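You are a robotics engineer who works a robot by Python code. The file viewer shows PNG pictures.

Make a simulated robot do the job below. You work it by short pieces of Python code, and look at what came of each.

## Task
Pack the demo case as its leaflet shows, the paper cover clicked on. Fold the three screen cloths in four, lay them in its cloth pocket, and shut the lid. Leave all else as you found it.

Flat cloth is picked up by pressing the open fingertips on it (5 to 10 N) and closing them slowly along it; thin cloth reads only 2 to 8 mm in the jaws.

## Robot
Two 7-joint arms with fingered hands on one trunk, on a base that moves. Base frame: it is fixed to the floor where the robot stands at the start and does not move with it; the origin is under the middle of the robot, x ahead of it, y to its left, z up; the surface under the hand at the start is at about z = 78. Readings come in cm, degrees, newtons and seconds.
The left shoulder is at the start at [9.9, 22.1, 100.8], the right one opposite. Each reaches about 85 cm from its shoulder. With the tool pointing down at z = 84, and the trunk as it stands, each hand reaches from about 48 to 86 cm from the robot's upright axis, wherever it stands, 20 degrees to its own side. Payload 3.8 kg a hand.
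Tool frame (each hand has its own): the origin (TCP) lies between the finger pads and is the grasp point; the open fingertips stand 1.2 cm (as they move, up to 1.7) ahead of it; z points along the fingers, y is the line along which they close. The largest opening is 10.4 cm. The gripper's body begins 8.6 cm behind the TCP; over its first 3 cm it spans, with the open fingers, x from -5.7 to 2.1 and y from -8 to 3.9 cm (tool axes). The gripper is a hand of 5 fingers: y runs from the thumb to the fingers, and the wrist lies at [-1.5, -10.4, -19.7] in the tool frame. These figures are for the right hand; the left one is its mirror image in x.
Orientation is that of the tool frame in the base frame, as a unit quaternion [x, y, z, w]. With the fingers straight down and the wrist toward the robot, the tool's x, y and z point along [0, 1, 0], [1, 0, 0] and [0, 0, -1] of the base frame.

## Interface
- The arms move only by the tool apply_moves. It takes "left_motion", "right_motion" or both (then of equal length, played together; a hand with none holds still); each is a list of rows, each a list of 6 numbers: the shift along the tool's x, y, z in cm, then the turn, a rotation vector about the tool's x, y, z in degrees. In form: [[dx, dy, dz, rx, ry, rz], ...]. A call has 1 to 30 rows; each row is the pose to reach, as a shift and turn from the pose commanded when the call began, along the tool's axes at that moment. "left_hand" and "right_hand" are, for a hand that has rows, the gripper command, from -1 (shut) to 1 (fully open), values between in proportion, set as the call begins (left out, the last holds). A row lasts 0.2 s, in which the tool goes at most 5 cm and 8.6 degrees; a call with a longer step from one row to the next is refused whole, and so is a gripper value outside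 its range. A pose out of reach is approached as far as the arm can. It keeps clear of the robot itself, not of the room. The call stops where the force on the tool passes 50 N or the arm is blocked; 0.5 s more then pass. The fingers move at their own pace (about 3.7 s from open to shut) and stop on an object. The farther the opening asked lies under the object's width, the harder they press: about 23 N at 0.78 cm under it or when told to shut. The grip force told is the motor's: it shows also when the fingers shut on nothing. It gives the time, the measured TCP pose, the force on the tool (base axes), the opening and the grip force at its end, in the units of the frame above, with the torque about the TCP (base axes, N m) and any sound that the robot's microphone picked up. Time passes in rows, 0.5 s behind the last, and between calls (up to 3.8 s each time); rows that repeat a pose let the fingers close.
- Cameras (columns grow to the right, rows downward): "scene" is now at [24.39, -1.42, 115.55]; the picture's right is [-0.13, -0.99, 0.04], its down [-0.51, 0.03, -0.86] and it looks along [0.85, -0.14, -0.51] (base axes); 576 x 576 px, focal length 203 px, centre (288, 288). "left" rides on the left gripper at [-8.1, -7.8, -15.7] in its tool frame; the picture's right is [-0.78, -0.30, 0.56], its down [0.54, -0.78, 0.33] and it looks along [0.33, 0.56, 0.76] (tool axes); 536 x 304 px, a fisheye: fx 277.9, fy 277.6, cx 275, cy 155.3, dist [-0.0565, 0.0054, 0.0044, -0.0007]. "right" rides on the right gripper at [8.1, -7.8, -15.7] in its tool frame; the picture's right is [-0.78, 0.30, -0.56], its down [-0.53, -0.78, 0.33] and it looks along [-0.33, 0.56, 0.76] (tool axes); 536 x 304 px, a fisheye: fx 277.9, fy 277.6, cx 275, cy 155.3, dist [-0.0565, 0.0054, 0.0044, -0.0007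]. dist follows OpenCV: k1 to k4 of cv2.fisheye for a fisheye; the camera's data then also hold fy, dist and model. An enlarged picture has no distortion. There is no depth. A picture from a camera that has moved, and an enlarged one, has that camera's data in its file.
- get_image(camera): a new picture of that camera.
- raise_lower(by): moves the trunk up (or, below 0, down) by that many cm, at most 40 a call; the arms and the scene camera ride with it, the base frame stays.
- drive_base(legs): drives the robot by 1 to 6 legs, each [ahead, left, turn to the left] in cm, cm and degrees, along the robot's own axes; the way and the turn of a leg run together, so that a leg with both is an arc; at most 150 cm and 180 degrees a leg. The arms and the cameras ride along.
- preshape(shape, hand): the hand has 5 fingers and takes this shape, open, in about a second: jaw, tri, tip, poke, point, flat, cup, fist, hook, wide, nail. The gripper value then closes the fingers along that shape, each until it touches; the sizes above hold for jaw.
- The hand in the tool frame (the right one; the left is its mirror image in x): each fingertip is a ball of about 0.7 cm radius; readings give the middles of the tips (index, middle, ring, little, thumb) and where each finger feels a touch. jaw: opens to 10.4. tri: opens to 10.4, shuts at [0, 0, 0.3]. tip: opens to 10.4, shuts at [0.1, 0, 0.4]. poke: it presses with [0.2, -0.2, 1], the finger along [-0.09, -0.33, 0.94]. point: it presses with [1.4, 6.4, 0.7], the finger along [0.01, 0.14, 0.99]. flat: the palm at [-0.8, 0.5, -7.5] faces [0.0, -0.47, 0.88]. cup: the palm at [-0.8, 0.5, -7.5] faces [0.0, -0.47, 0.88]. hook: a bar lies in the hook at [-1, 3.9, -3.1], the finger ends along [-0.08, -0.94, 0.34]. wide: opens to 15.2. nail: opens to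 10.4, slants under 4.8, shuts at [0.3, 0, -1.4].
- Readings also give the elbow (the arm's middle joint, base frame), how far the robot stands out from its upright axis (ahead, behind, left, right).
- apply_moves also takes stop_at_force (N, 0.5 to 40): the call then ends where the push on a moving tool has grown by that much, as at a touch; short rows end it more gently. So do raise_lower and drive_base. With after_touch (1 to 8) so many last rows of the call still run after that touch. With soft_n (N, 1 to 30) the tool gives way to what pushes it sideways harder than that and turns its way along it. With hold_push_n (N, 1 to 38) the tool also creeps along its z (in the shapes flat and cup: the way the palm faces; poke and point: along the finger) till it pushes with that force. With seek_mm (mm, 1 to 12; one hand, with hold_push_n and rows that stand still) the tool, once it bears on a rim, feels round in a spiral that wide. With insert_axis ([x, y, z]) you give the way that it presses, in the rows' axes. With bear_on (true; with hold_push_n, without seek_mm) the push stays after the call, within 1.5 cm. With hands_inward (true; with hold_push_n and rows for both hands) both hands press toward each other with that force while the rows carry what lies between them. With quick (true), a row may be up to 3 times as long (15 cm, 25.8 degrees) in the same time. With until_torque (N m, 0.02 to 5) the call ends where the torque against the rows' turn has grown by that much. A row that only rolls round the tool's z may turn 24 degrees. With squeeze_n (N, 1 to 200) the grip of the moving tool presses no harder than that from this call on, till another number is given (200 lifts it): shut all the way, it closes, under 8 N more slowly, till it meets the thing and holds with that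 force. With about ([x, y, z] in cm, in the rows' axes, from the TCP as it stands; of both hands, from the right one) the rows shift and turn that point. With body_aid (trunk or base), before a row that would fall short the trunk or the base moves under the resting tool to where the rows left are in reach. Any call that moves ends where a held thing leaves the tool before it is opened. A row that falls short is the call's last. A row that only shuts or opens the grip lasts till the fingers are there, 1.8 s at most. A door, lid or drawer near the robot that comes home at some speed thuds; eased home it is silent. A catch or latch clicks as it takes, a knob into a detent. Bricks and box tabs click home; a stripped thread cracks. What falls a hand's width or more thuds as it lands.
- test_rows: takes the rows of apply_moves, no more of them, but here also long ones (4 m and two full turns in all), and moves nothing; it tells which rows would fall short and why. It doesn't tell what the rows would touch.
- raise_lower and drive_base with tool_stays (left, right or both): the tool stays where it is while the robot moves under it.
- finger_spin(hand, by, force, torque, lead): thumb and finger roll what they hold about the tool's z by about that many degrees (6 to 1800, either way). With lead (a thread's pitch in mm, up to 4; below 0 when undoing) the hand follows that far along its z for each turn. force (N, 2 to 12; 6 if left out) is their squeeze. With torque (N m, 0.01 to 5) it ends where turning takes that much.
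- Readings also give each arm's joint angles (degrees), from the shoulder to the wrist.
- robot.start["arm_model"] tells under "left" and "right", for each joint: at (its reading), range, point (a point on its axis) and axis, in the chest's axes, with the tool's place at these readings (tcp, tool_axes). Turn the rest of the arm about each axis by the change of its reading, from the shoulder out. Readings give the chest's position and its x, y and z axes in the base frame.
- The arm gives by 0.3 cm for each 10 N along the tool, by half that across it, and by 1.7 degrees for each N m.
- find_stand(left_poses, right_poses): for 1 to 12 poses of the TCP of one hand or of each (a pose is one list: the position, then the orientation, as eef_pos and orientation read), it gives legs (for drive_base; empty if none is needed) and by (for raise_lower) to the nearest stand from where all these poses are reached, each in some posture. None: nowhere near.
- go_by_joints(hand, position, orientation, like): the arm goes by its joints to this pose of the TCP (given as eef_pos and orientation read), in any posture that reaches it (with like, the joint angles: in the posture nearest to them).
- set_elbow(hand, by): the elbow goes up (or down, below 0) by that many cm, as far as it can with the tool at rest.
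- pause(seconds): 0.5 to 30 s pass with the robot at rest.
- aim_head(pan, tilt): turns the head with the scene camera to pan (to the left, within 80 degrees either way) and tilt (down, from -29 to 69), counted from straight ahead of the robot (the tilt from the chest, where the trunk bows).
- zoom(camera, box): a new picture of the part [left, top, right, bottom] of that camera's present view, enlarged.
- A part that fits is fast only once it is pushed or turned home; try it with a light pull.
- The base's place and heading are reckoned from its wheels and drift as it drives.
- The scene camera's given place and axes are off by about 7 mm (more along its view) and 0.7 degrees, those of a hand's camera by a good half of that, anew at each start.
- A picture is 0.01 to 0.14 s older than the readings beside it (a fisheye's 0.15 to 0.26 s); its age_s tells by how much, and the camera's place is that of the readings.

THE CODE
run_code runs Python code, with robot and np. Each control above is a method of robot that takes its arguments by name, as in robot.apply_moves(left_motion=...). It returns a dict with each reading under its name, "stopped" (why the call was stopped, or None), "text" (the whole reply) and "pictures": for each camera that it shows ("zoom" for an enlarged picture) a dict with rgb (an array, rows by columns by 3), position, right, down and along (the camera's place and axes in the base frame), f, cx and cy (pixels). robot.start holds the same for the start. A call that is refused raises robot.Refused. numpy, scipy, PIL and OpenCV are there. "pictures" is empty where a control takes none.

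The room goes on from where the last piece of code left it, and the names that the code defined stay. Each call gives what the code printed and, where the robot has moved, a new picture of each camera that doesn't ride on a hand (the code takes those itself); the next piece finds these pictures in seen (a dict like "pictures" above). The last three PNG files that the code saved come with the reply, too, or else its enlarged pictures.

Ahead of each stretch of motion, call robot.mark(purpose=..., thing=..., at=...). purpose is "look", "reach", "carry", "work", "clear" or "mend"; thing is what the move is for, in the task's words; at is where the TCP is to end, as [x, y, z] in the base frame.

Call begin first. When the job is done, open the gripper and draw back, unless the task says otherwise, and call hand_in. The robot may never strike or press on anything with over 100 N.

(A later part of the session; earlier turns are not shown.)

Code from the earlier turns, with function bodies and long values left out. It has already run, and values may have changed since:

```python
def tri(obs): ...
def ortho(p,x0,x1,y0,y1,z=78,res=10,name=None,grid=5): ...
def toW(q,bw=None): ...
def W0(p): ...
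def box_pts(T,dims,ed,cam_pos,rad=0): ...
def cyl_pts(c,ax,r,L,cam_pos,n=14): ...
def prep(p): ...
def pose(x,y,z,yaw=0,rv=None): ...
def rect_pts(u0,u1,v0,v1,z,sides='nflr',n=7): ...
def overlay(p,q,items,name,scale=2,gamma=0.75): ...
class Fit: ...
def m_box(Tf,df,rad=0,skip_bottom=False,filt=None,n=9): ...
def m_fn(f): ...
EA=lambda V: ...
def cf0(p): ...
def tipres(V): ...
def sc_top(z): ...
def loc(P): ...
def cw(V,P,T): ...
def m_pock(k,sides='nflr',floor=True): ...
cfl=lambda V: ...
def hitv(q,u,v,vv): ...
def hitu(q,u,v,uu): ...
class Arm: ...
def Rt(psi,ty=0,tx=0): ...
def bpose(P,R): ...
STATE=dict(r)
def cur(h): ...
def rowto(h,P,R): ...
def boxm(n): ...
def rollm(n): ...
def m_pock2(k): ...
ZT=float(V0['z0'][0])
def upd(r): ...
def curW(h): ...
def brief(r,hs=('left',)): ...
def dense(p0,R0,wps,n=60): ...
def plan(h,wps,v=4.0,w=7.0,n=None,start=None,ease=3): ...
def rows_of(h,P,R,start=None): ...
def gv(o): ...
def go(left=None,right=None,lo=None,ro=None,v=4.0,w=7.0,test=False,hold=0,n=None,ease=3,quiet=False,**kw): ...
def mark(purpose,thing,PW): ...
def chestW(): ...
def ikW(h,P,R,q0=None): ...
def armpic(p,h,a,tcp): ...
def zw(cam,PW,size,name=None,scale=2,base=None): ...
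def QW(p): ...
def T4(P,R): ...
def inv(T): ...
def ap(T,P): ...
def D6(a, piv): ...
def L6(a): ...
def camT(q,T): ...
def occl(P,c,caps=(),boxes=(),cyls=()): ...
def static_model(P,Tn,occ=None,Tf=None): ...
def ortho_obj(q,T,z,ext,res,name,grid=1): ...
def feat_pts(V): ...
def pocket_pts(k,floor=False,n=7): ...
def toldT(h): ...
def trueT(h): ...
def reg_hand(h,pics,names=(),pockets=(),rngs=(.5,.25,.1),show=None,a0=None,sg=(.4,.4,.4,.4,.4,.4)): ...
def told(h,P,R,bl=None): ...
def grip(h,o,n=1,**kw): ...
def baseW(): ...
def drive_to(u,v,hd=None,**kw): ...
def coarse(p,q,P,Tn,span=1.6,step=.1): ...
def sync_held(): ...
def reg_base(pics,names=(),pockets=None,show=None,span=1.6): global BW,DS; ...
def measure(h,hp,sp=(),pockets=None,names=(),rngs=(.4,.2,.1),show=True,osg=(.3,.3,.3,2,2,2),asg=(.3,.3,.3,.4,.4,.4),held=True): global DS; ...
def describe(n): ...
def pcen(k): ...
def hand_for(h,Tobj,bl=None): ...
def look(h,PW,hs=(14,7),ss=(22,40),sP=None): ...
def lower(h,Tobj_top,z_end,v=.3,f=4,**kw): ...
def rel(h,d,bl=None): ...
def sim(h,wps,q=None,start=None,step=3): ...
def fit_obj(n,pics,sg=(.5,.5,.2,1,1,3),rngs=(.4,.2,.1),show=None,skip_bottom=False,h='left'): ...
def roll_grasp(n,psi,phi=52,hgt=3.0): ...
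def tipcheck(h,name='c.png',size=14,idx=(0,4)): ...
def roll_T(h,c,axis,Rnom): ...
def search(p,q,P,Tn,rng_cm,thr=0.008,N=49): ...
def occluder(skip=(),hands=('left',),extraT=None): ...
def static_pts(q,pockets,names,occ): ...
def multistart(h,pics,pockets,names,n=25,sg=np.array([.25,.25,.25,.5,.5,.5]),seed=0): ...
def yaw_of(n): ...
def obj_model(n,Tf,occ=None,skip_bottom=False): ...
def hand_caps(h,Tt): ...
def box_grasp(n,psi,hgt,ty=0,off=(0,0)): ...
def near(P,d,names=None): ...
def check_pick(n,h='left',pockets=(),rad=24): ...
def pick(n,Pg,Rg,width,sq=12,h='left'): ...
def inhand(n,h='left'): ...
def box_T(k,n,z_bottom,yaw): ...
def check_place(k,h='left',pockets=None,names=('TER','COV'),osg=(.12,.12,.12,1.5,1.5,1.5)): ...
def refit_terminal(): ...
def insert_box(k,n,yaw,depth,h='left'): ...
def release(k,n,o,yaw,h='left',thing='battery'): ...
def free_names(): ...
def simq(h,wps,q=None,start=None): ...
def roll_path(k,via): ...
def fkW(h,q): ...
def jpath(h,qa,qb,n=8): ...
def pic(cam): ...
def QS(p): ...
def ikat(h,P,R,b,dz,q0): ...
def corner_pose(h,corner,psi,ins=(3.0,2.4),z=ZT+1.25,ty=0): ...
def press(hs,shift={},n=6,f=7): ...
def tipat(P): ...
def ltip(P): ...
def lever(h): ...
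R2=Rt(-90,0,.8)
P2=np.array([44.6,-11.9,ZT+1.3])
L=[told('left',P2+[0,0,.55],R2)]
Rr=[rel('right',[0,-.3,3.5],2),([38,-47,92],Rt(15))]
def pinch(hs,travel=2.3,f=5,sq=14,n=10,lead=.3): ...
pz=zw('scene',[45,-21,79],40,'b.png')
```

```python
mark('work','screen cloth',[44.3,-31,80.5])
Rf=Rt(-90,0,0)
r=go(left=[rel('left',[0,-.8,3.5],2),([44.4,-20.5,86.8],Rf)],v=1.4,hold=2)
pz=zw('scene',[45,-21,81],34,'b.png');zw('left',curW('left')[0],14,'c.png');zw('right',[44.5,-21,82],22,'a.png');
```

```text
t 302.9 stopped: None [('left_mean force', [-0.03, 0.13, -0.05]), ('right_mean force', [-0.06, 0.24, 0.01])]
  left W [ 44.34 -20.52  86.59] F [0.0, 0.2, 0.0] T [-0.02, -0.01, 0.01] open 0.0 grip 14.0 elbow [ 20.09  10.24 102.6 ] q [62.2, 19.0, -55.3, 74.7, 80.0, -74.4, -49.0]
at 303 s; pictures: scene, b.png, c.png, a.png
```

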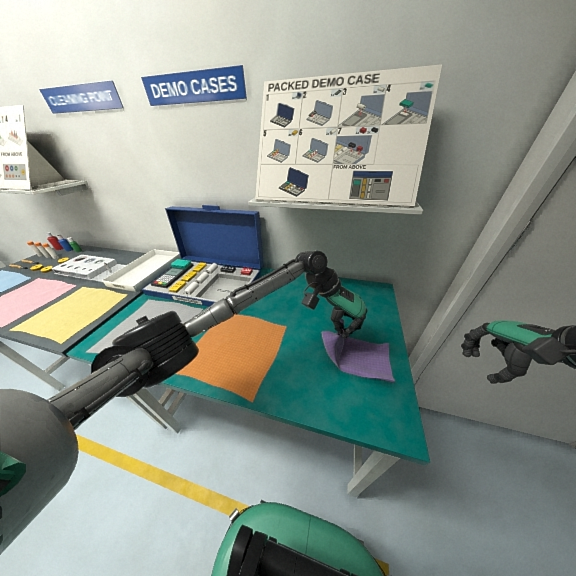

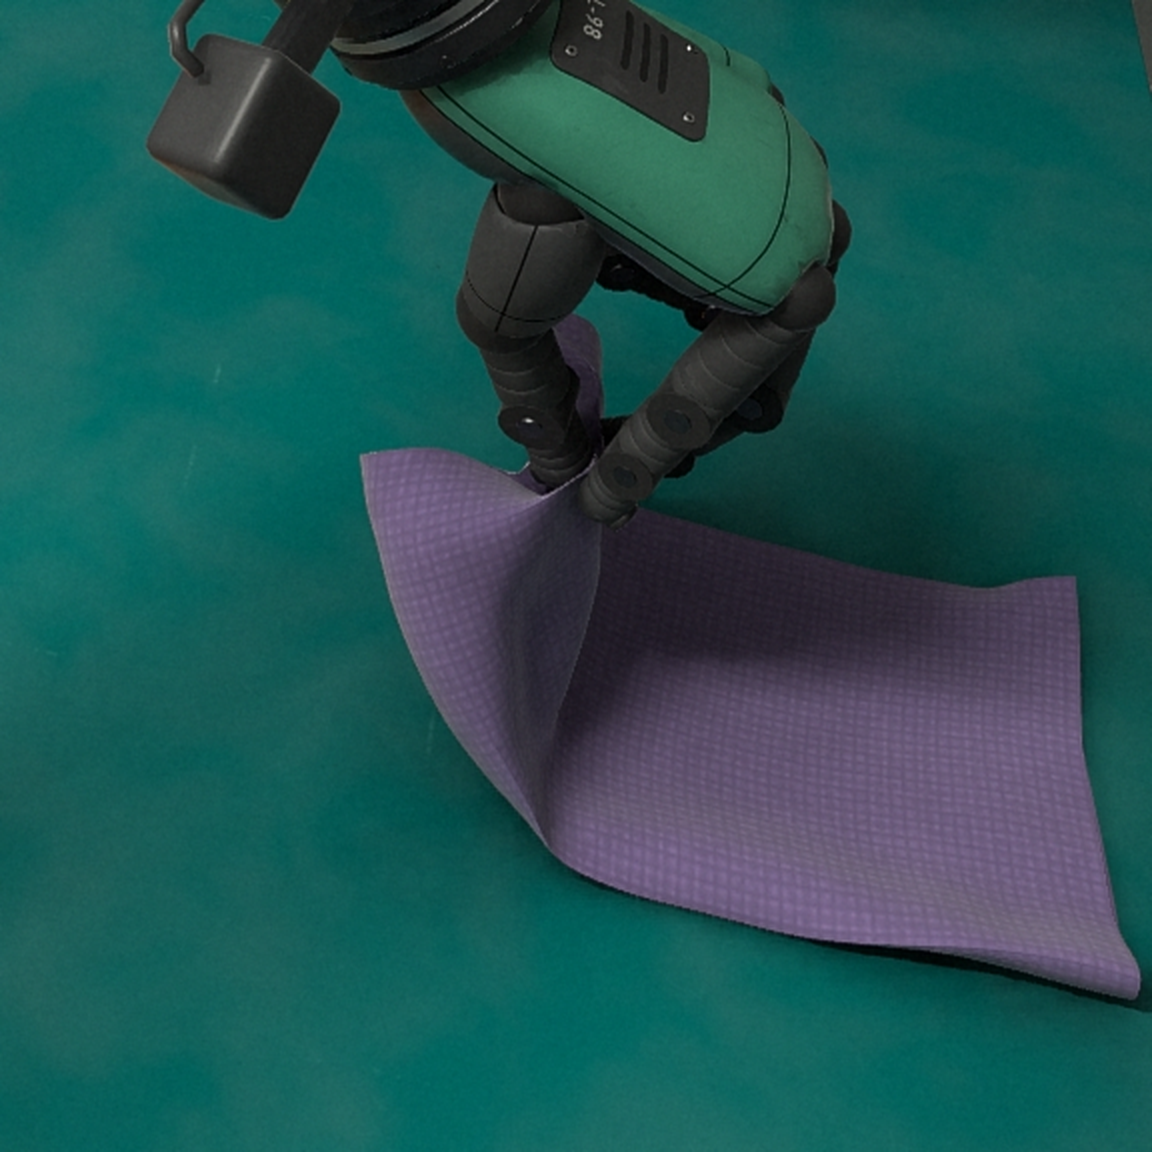

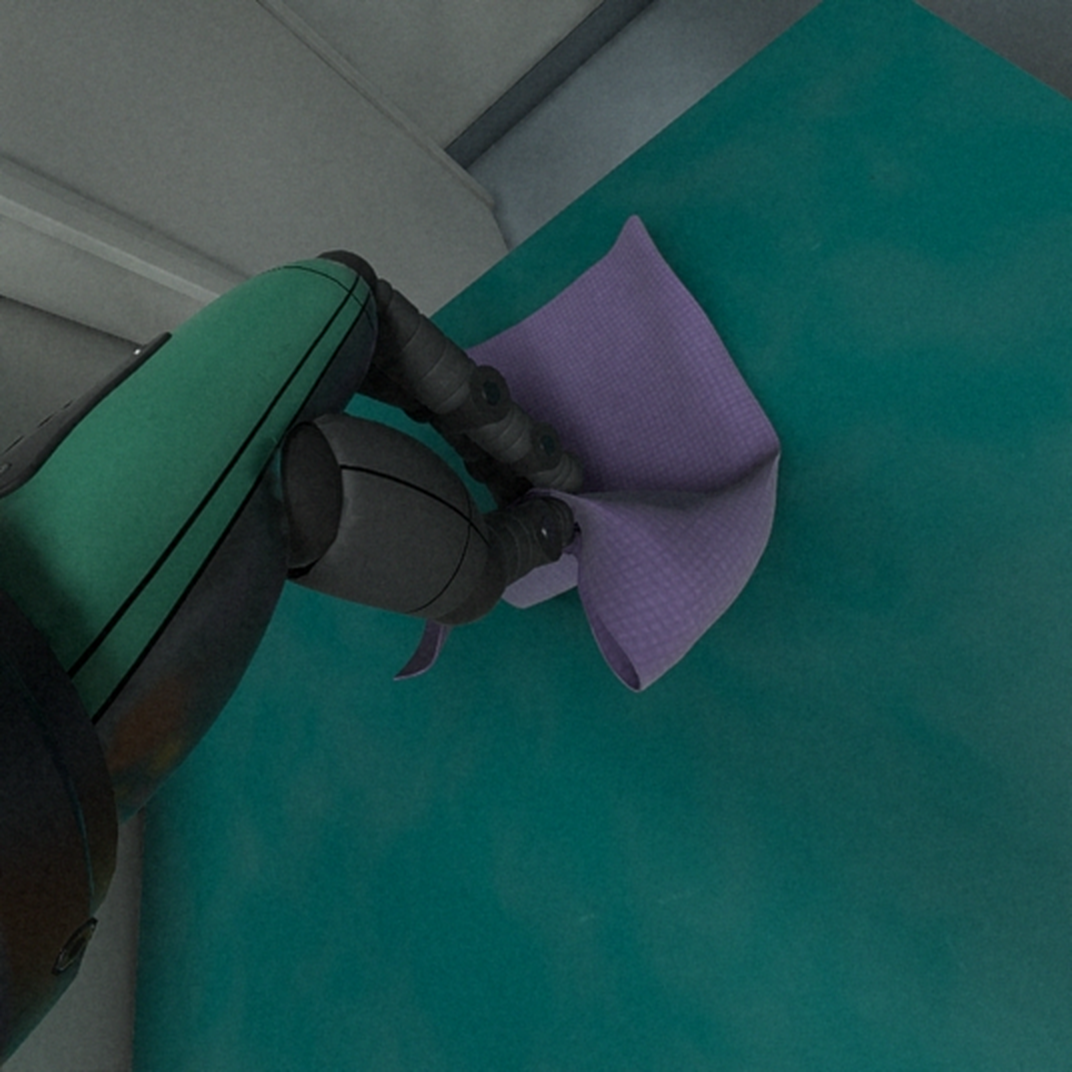

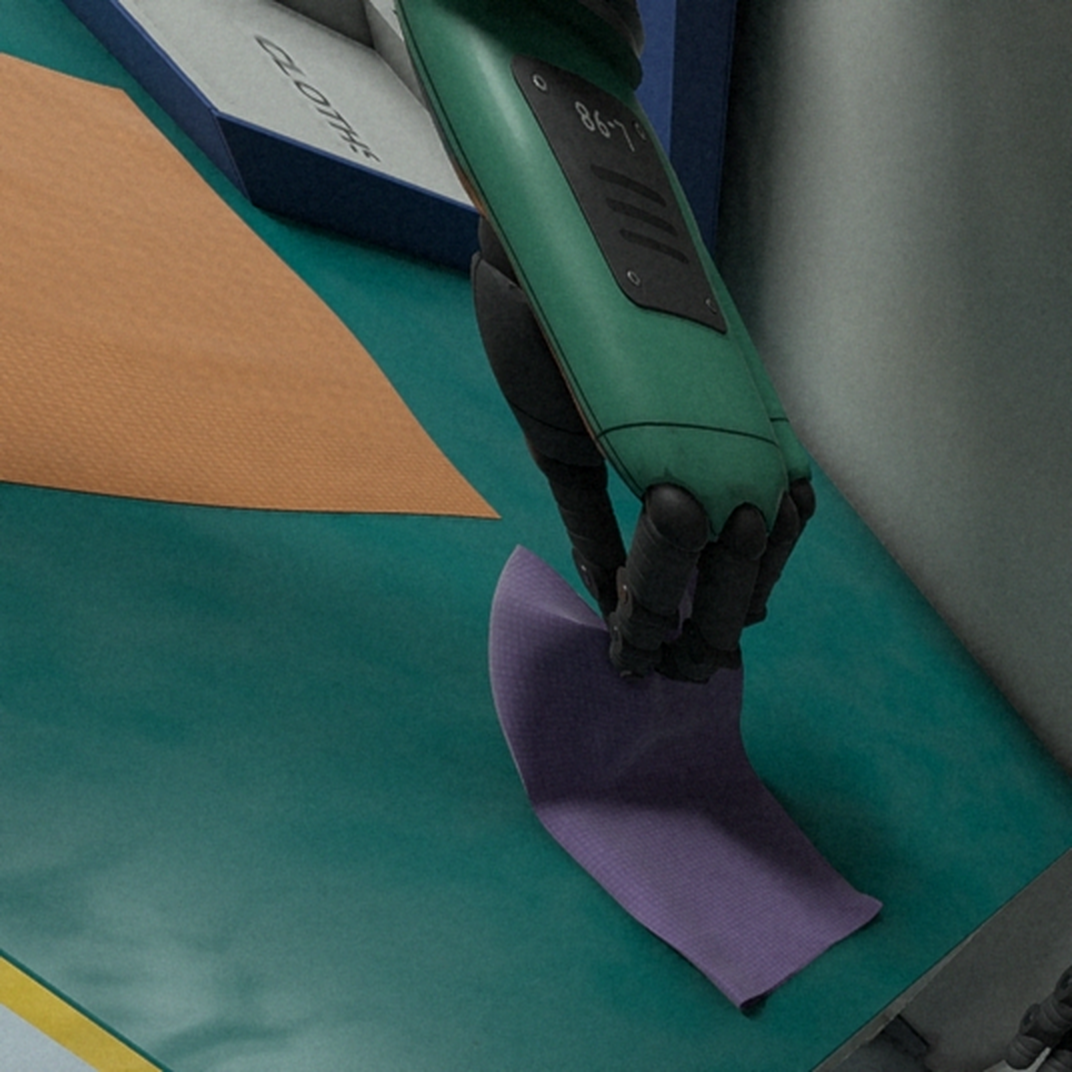

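```python
L=[([44.3,-24.5,86.6],Rt(-90,0,-8),3),([44.2,-30,82.4],Rt(-90,0,-22))]
go(left=L,test=True)
r=go(left=L,v=1.4,hold=2)
pz=zw('scene',[45,-27,81],28,'b.png');ortho(QS(pz),34,56,-40,-15,ZT+.4,36,'c.png',1);zw('left',curW('left')[0],14,'a.png');
```

```text
6 rows: every row is in reach
left 
t 305.4 stopped: None [('left_mean force', [0.02, 0.16, -0.6]), ('right_mean force', [0.08, 0.04, -0.04])]
  left W [ 44.25 -29.96  82.47] F [0.1, 0.4, -0.4] T [-0.06, 0.02, 0.01] open 0.0 grip 14.3 elbow [ 22.73  -4.48 108.3 ] q [77.2, -9.0, -77.4, 42.1, 75.6, -74.6, -41.8]
at 306 s; pictures: scene, b.png, c.png, a.png
```

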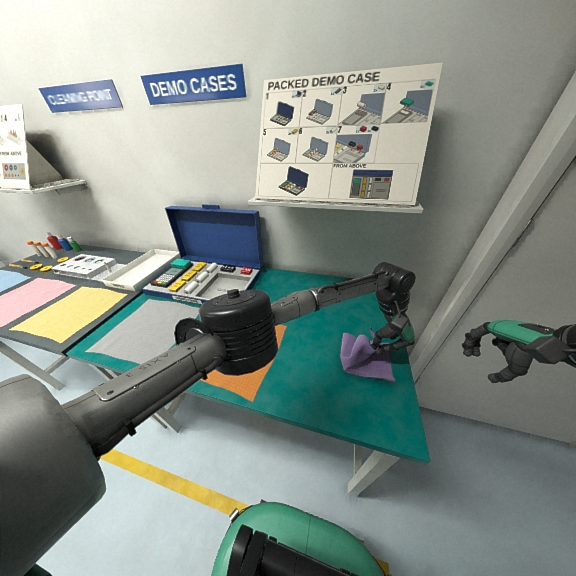

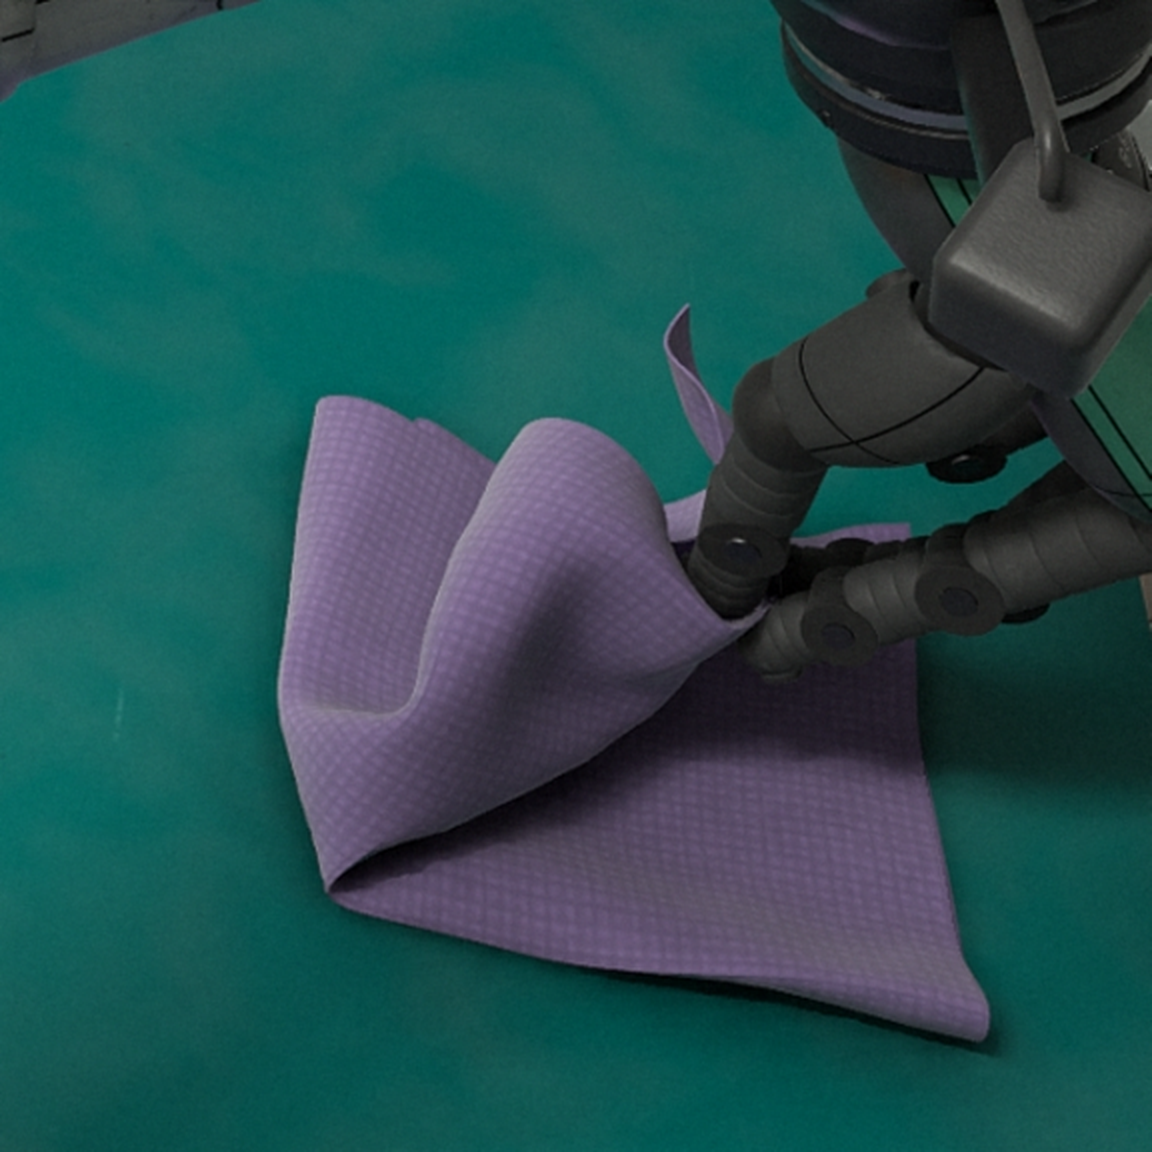

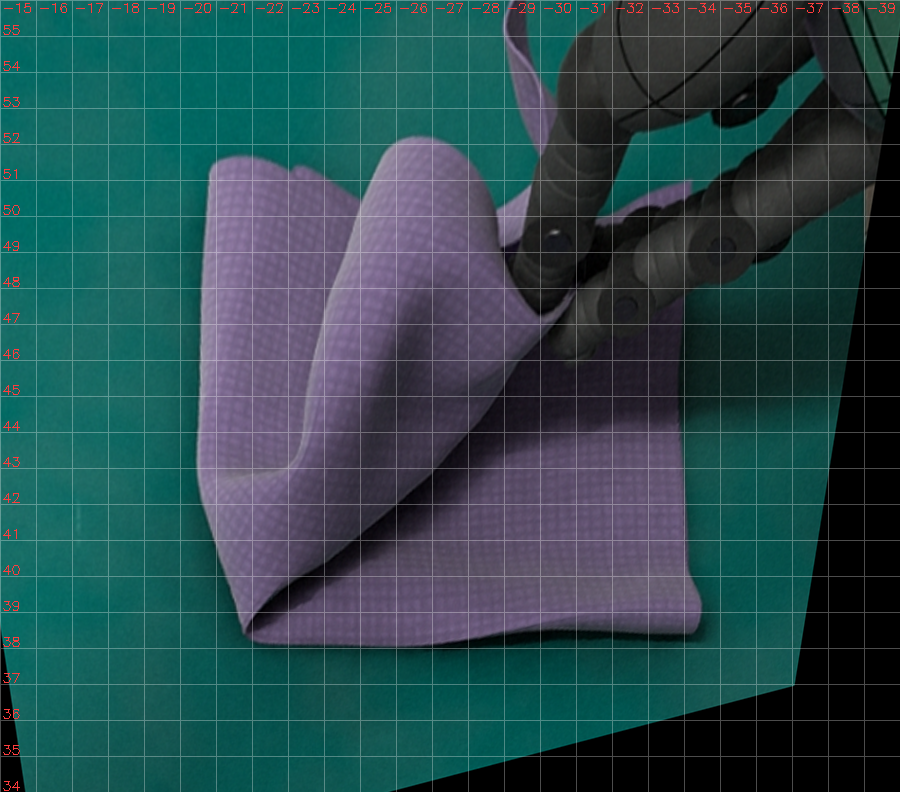

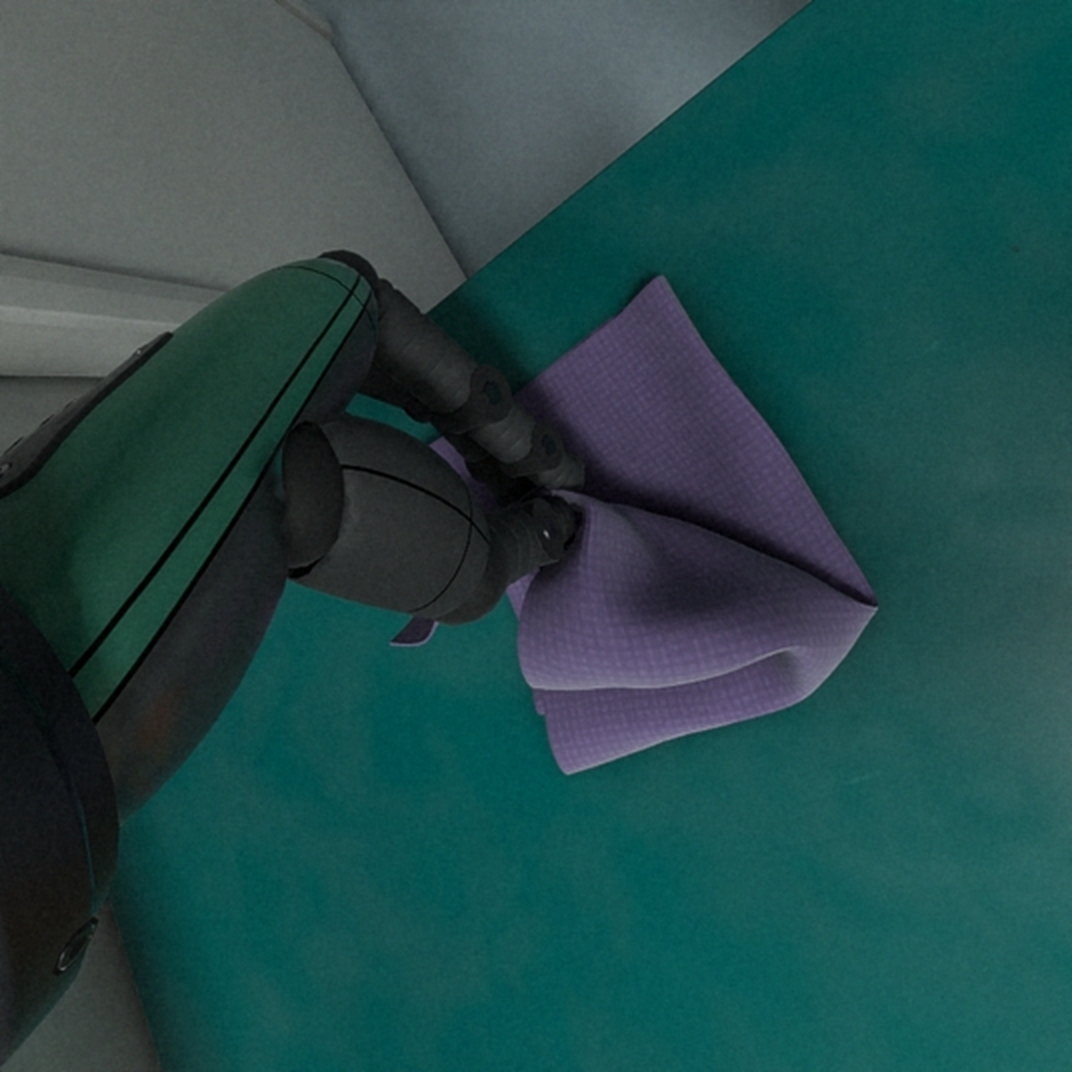

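```python
Re=Rt(-78,0,-22)
L=[([43.8,-31.4,81.0],Re)]
go(left=L+[([43.8,-33,82],Re)],test=True)
r=go(left=L,v=.8,hold=1)
zw('scene',[45,-27,81],28,'a.png')
mark('clear','screen cloth',[44,-33,85])
r=go(left=[([43.9,-32.6,81.6],Re)],lo=2.6,v=.3,ease=0,hold=3)
pz=zw('scene',[45,-27,81],28,'b.png');
```

```text
5 rows: every row is in reach
left 
t 307.0 stopped: None []
  left W [ 43.77 -31.47  80.91] F [-0.2, 0.2, -0.4] T [-0.05, -0.02, 0.0] open 0.0 grip 14.3 elbow [ 22.65  -5.09 108.8 ] q [78.8, -10.2, -85.9, 41.1, 79.9, -68.1, -27.8]
t 308.9 stopped: None [('left_mean force', [0.01, 0.24, -0.29]), ('right_mean force', [0.09, 0.02, -0.07])]
  left W [ 43.93 -32.58  81.63] F [-0.1, 0.3, -0.2] T [-0.06, 0.0, 0.01] open 2.58 grip 0.0 elbow [ 22.18  -6.72 109.31] q [79.5, -13.5, -85.1, 36.7, 80.2, -68.6, -29.1]
at 309 s; pictures: scene, a.png, b.png
```

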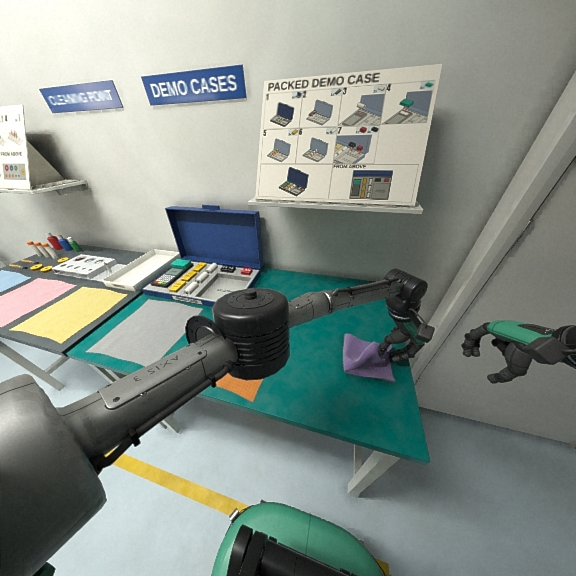

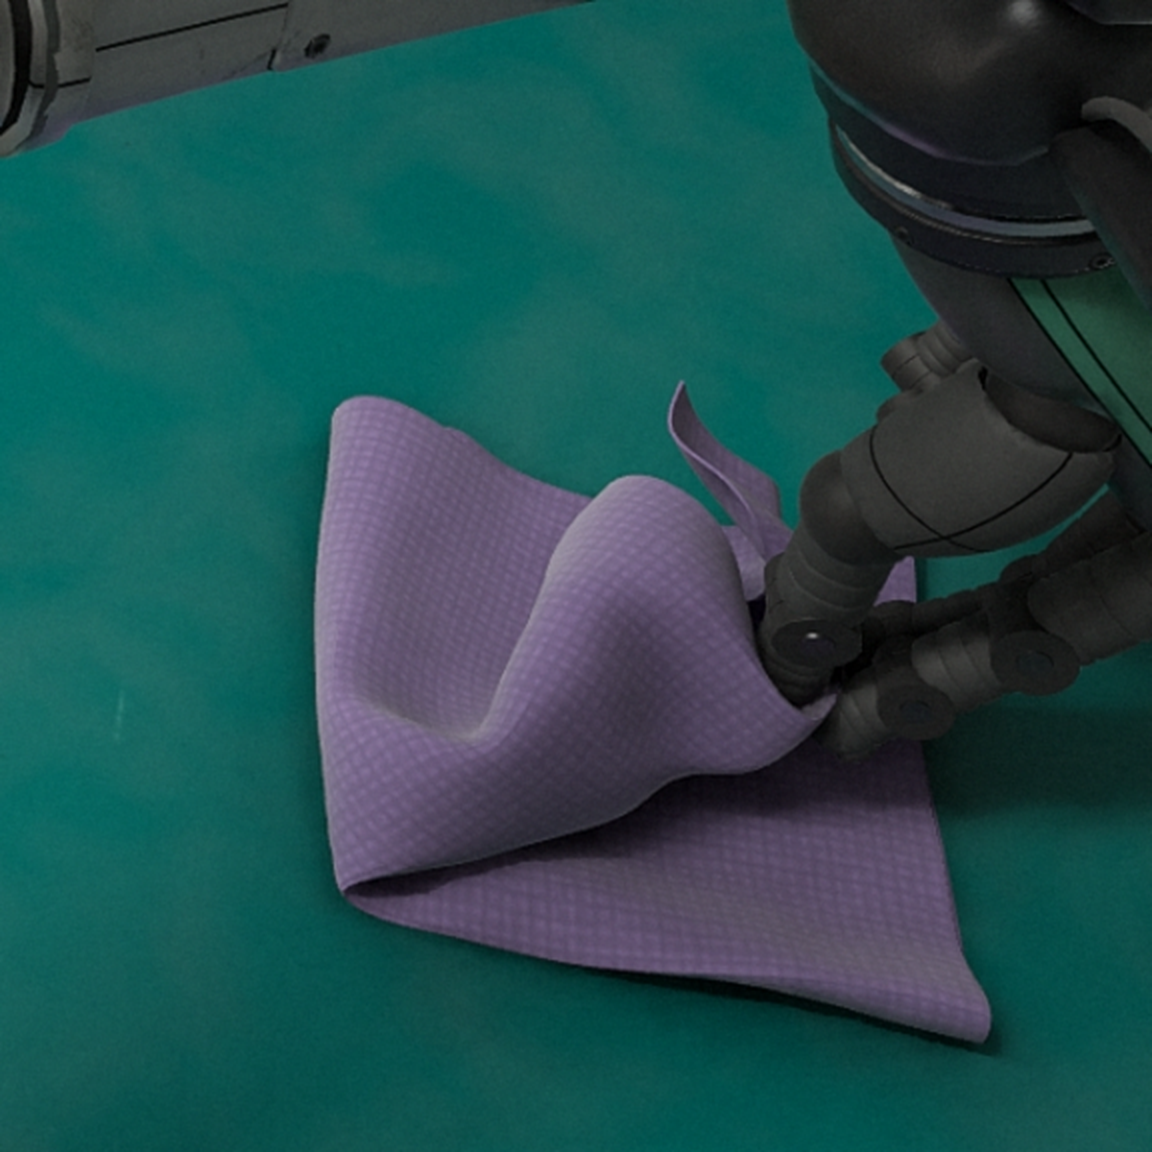

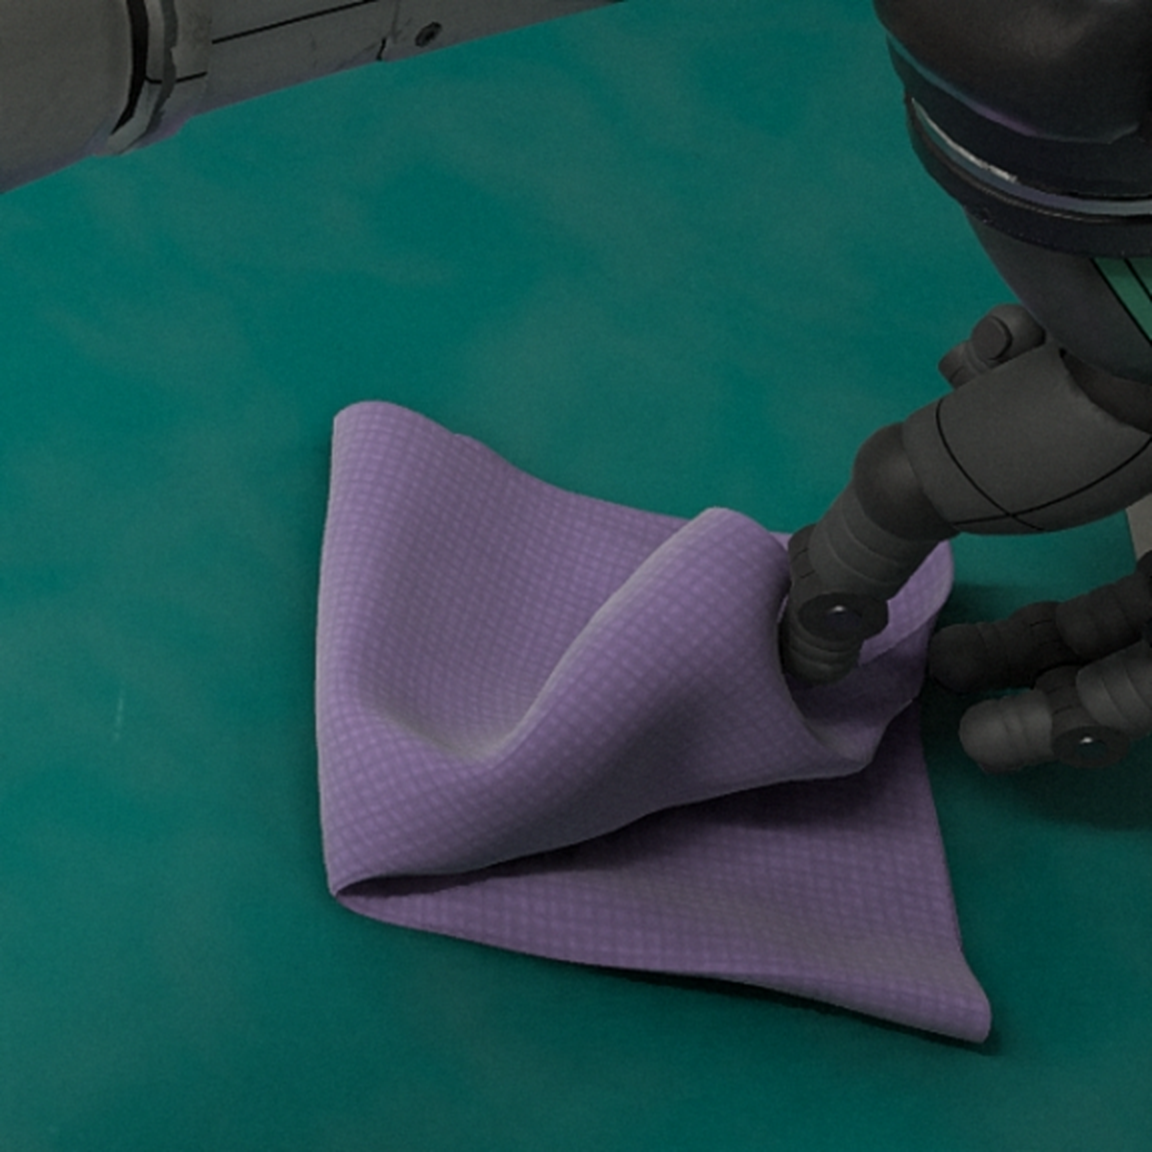

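```python
ph=zw('left',[44,-29,80],12,'a.png');pr=zw('right',[44,-28,80],16,'b.png');print(ap(trueT('left'),np.array(STATE['left_fingertips']))[[0,1,4]])
```

```text
[[ 43.5  -34.4   80.79]
 [ 45.25 -33.98  80.81]
 [ 43.59 -30.49  82.49]]
at 309 s; pictures: a.png, b.png
```

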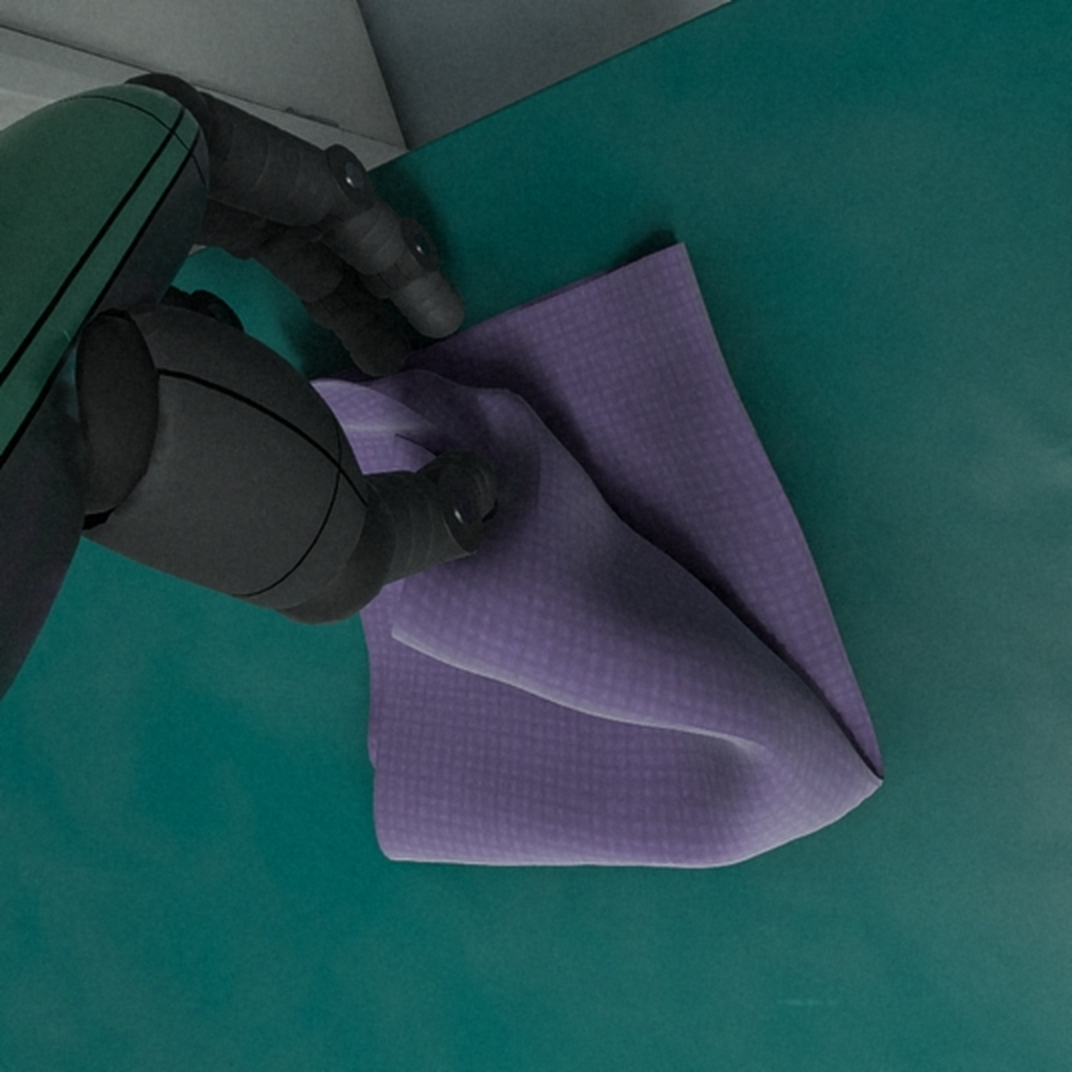

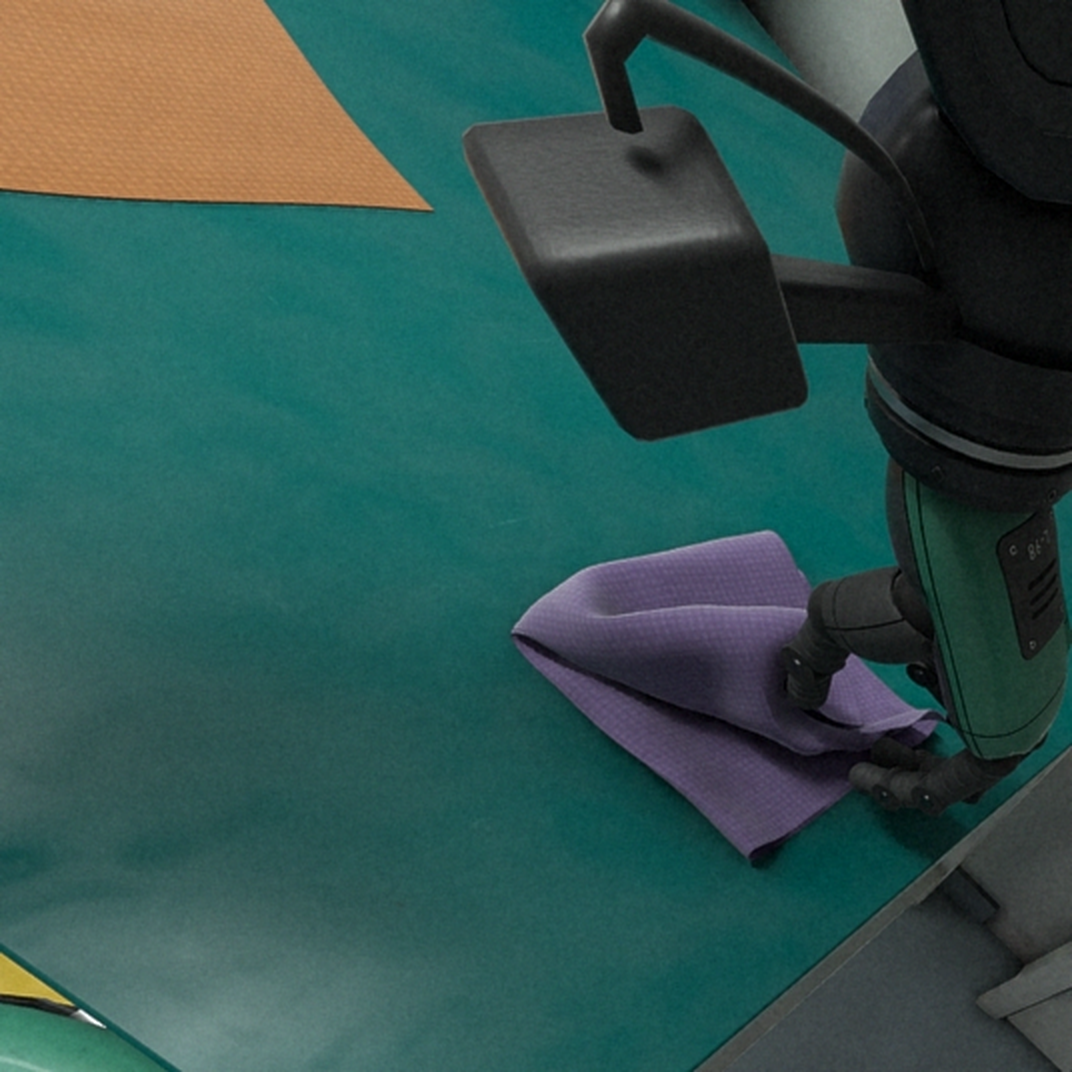

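```python
qa,qb,qc=QS(pz),QS(ph),QS(pr)
print('tip',tri([(qa,716/2,510/2),(qb,393/2,632/2)]))
print('kink',tri([(qa,485/2,758/2),(qb,752/2,745/2),(qc,603/2,612/2)]))
print('apex',tri([(qa,335/2,893/2),(qb,882/2,778/2),(qc,513/2,633/2)]))
print('edge bend',tri([(qa,866/2,768/2),(qb,512/2,390/2),(qc,812/2,754/2)]))
print('far fold',tri([(qa,336/2,412/2),(qb,390/2,858/2),(qc,768/2,531/2)]))
```

```text
tip (array([ 45.25, -28.47,  84.25]), [0.14930672423689192, 0.14930672423691208])
kink (array([ 40.05, -24.44,  81.72]), [0.10966742754143263, 0.26876330119588315, 0.22790480915261047])
apex (array([ 38.27, -22.02,  78.59]), [0.10341532122321832, 0.1994978690031062, 0.18198278276898036])
edge bend (array([ 42.95, -32.24,  79.93]), [0.10965237142747905, 0.32780249447556115, 0.2701203312916993])
far fold (array([ 50.95, -21.28,  78.57]), [0.0365661844588491, 0.20229546166585471, 0.1724076569315767])
at 309 s; pictures: none, as the robot has not moved
```

```python
Rm=Rt(-85,0,-5)
L=[([43.9,-34.6,82.6],Rt(-80,0,-14),1),([49.8,-33.5,83.2],Rm,2),([50.3,-29.3,82.9],Rm)]
go(left=L,test=True)
mark('mend','screen cloth',[37,-33,82])
r=go(left=L[:1],v=1,hold=2)
pz=zw('scene',[45,-27,81],28,'b.png');
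```

```text
6 rows: every row is in reach
left 
t 310.4 stopped: None [('left_mean force', [0.04, 0.29, -0.31]), ('right_mean force', [0.1, 0.03, -0.05])]
  left W [ 43.9  -34.58  82.6 ] F [0.0, 0.3, -0.3] T [-0.06, 0.0, -0.01] open 2.58 grip 0.1 elbow [ 22.64  -4.76 108.6 ] q [78.2, -9.5, -82.1, 43.6, 80.8, -64.1, -29.6]
at 310 s; pictures: scene, b.png
```

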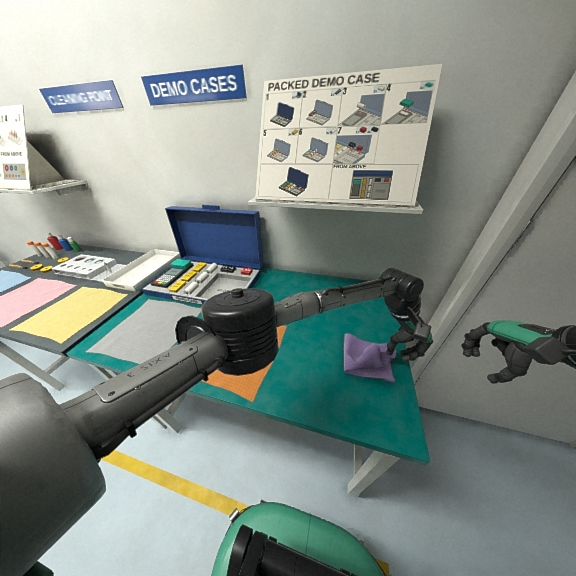

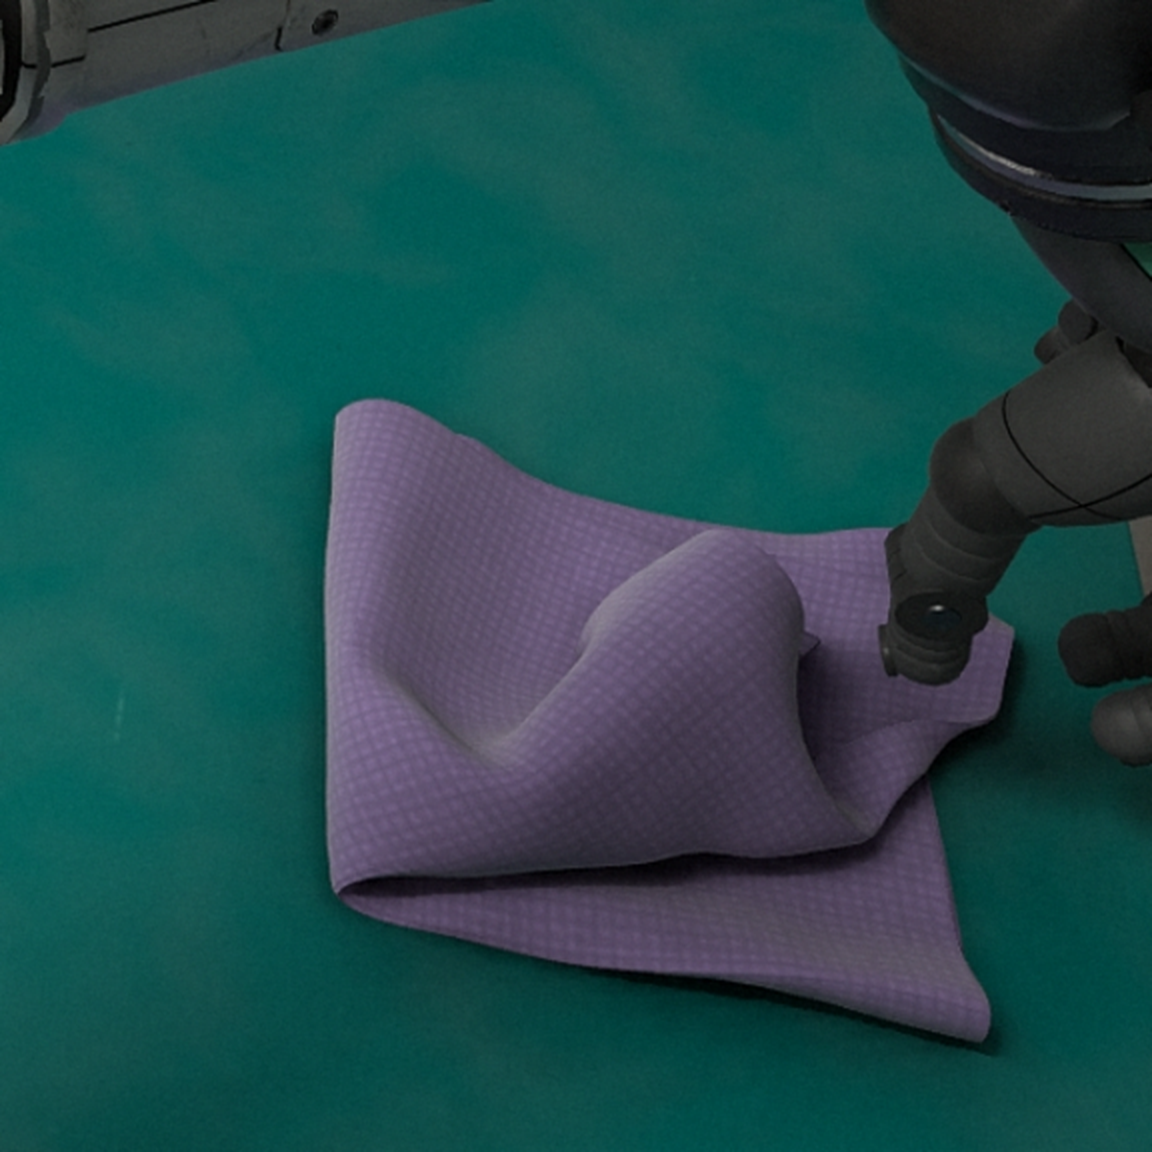

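```python
L=[([48.8,-33.8,83.0],Rm,1.5),([49.0,-30.0,82.6],Rm,1.2),([42,-30.6,82.2],Rm,2),([37.2,-32.0,81.2],Rm,1.2),([35.5,-32,84.5],Rm)]
go(left=L,test=True)
r=go(left=L,v=1.5,hold=2)
pz=zw('scene',[45,-27,81],28,'b.png');ph=zw('left',[44,-28,80],16,'a.png');pr=zw('right',[44,-28,80],16,'c.png');
```

```text
9 rows: every row is in reach
left 
t 314.5 stopped: None [('left_mean force', [-0.04, 0.13, -0.24]), ('right_mean force', [-0.02, -0.07, 0.0])]
  left W [ 35.56 -31.93  84.48] F [0.0, 0.1, -0.4] T [-0.05, 0.0, 0.01] open 2.58 grip 0.0 elbow [ 23.28   7.13 108.09] q [78.0, 13.9, -87.8, 85.2, 80.9, -54.9, -16.3]
at 315 s; pictures: scene, b.png, a.png, c.png
```

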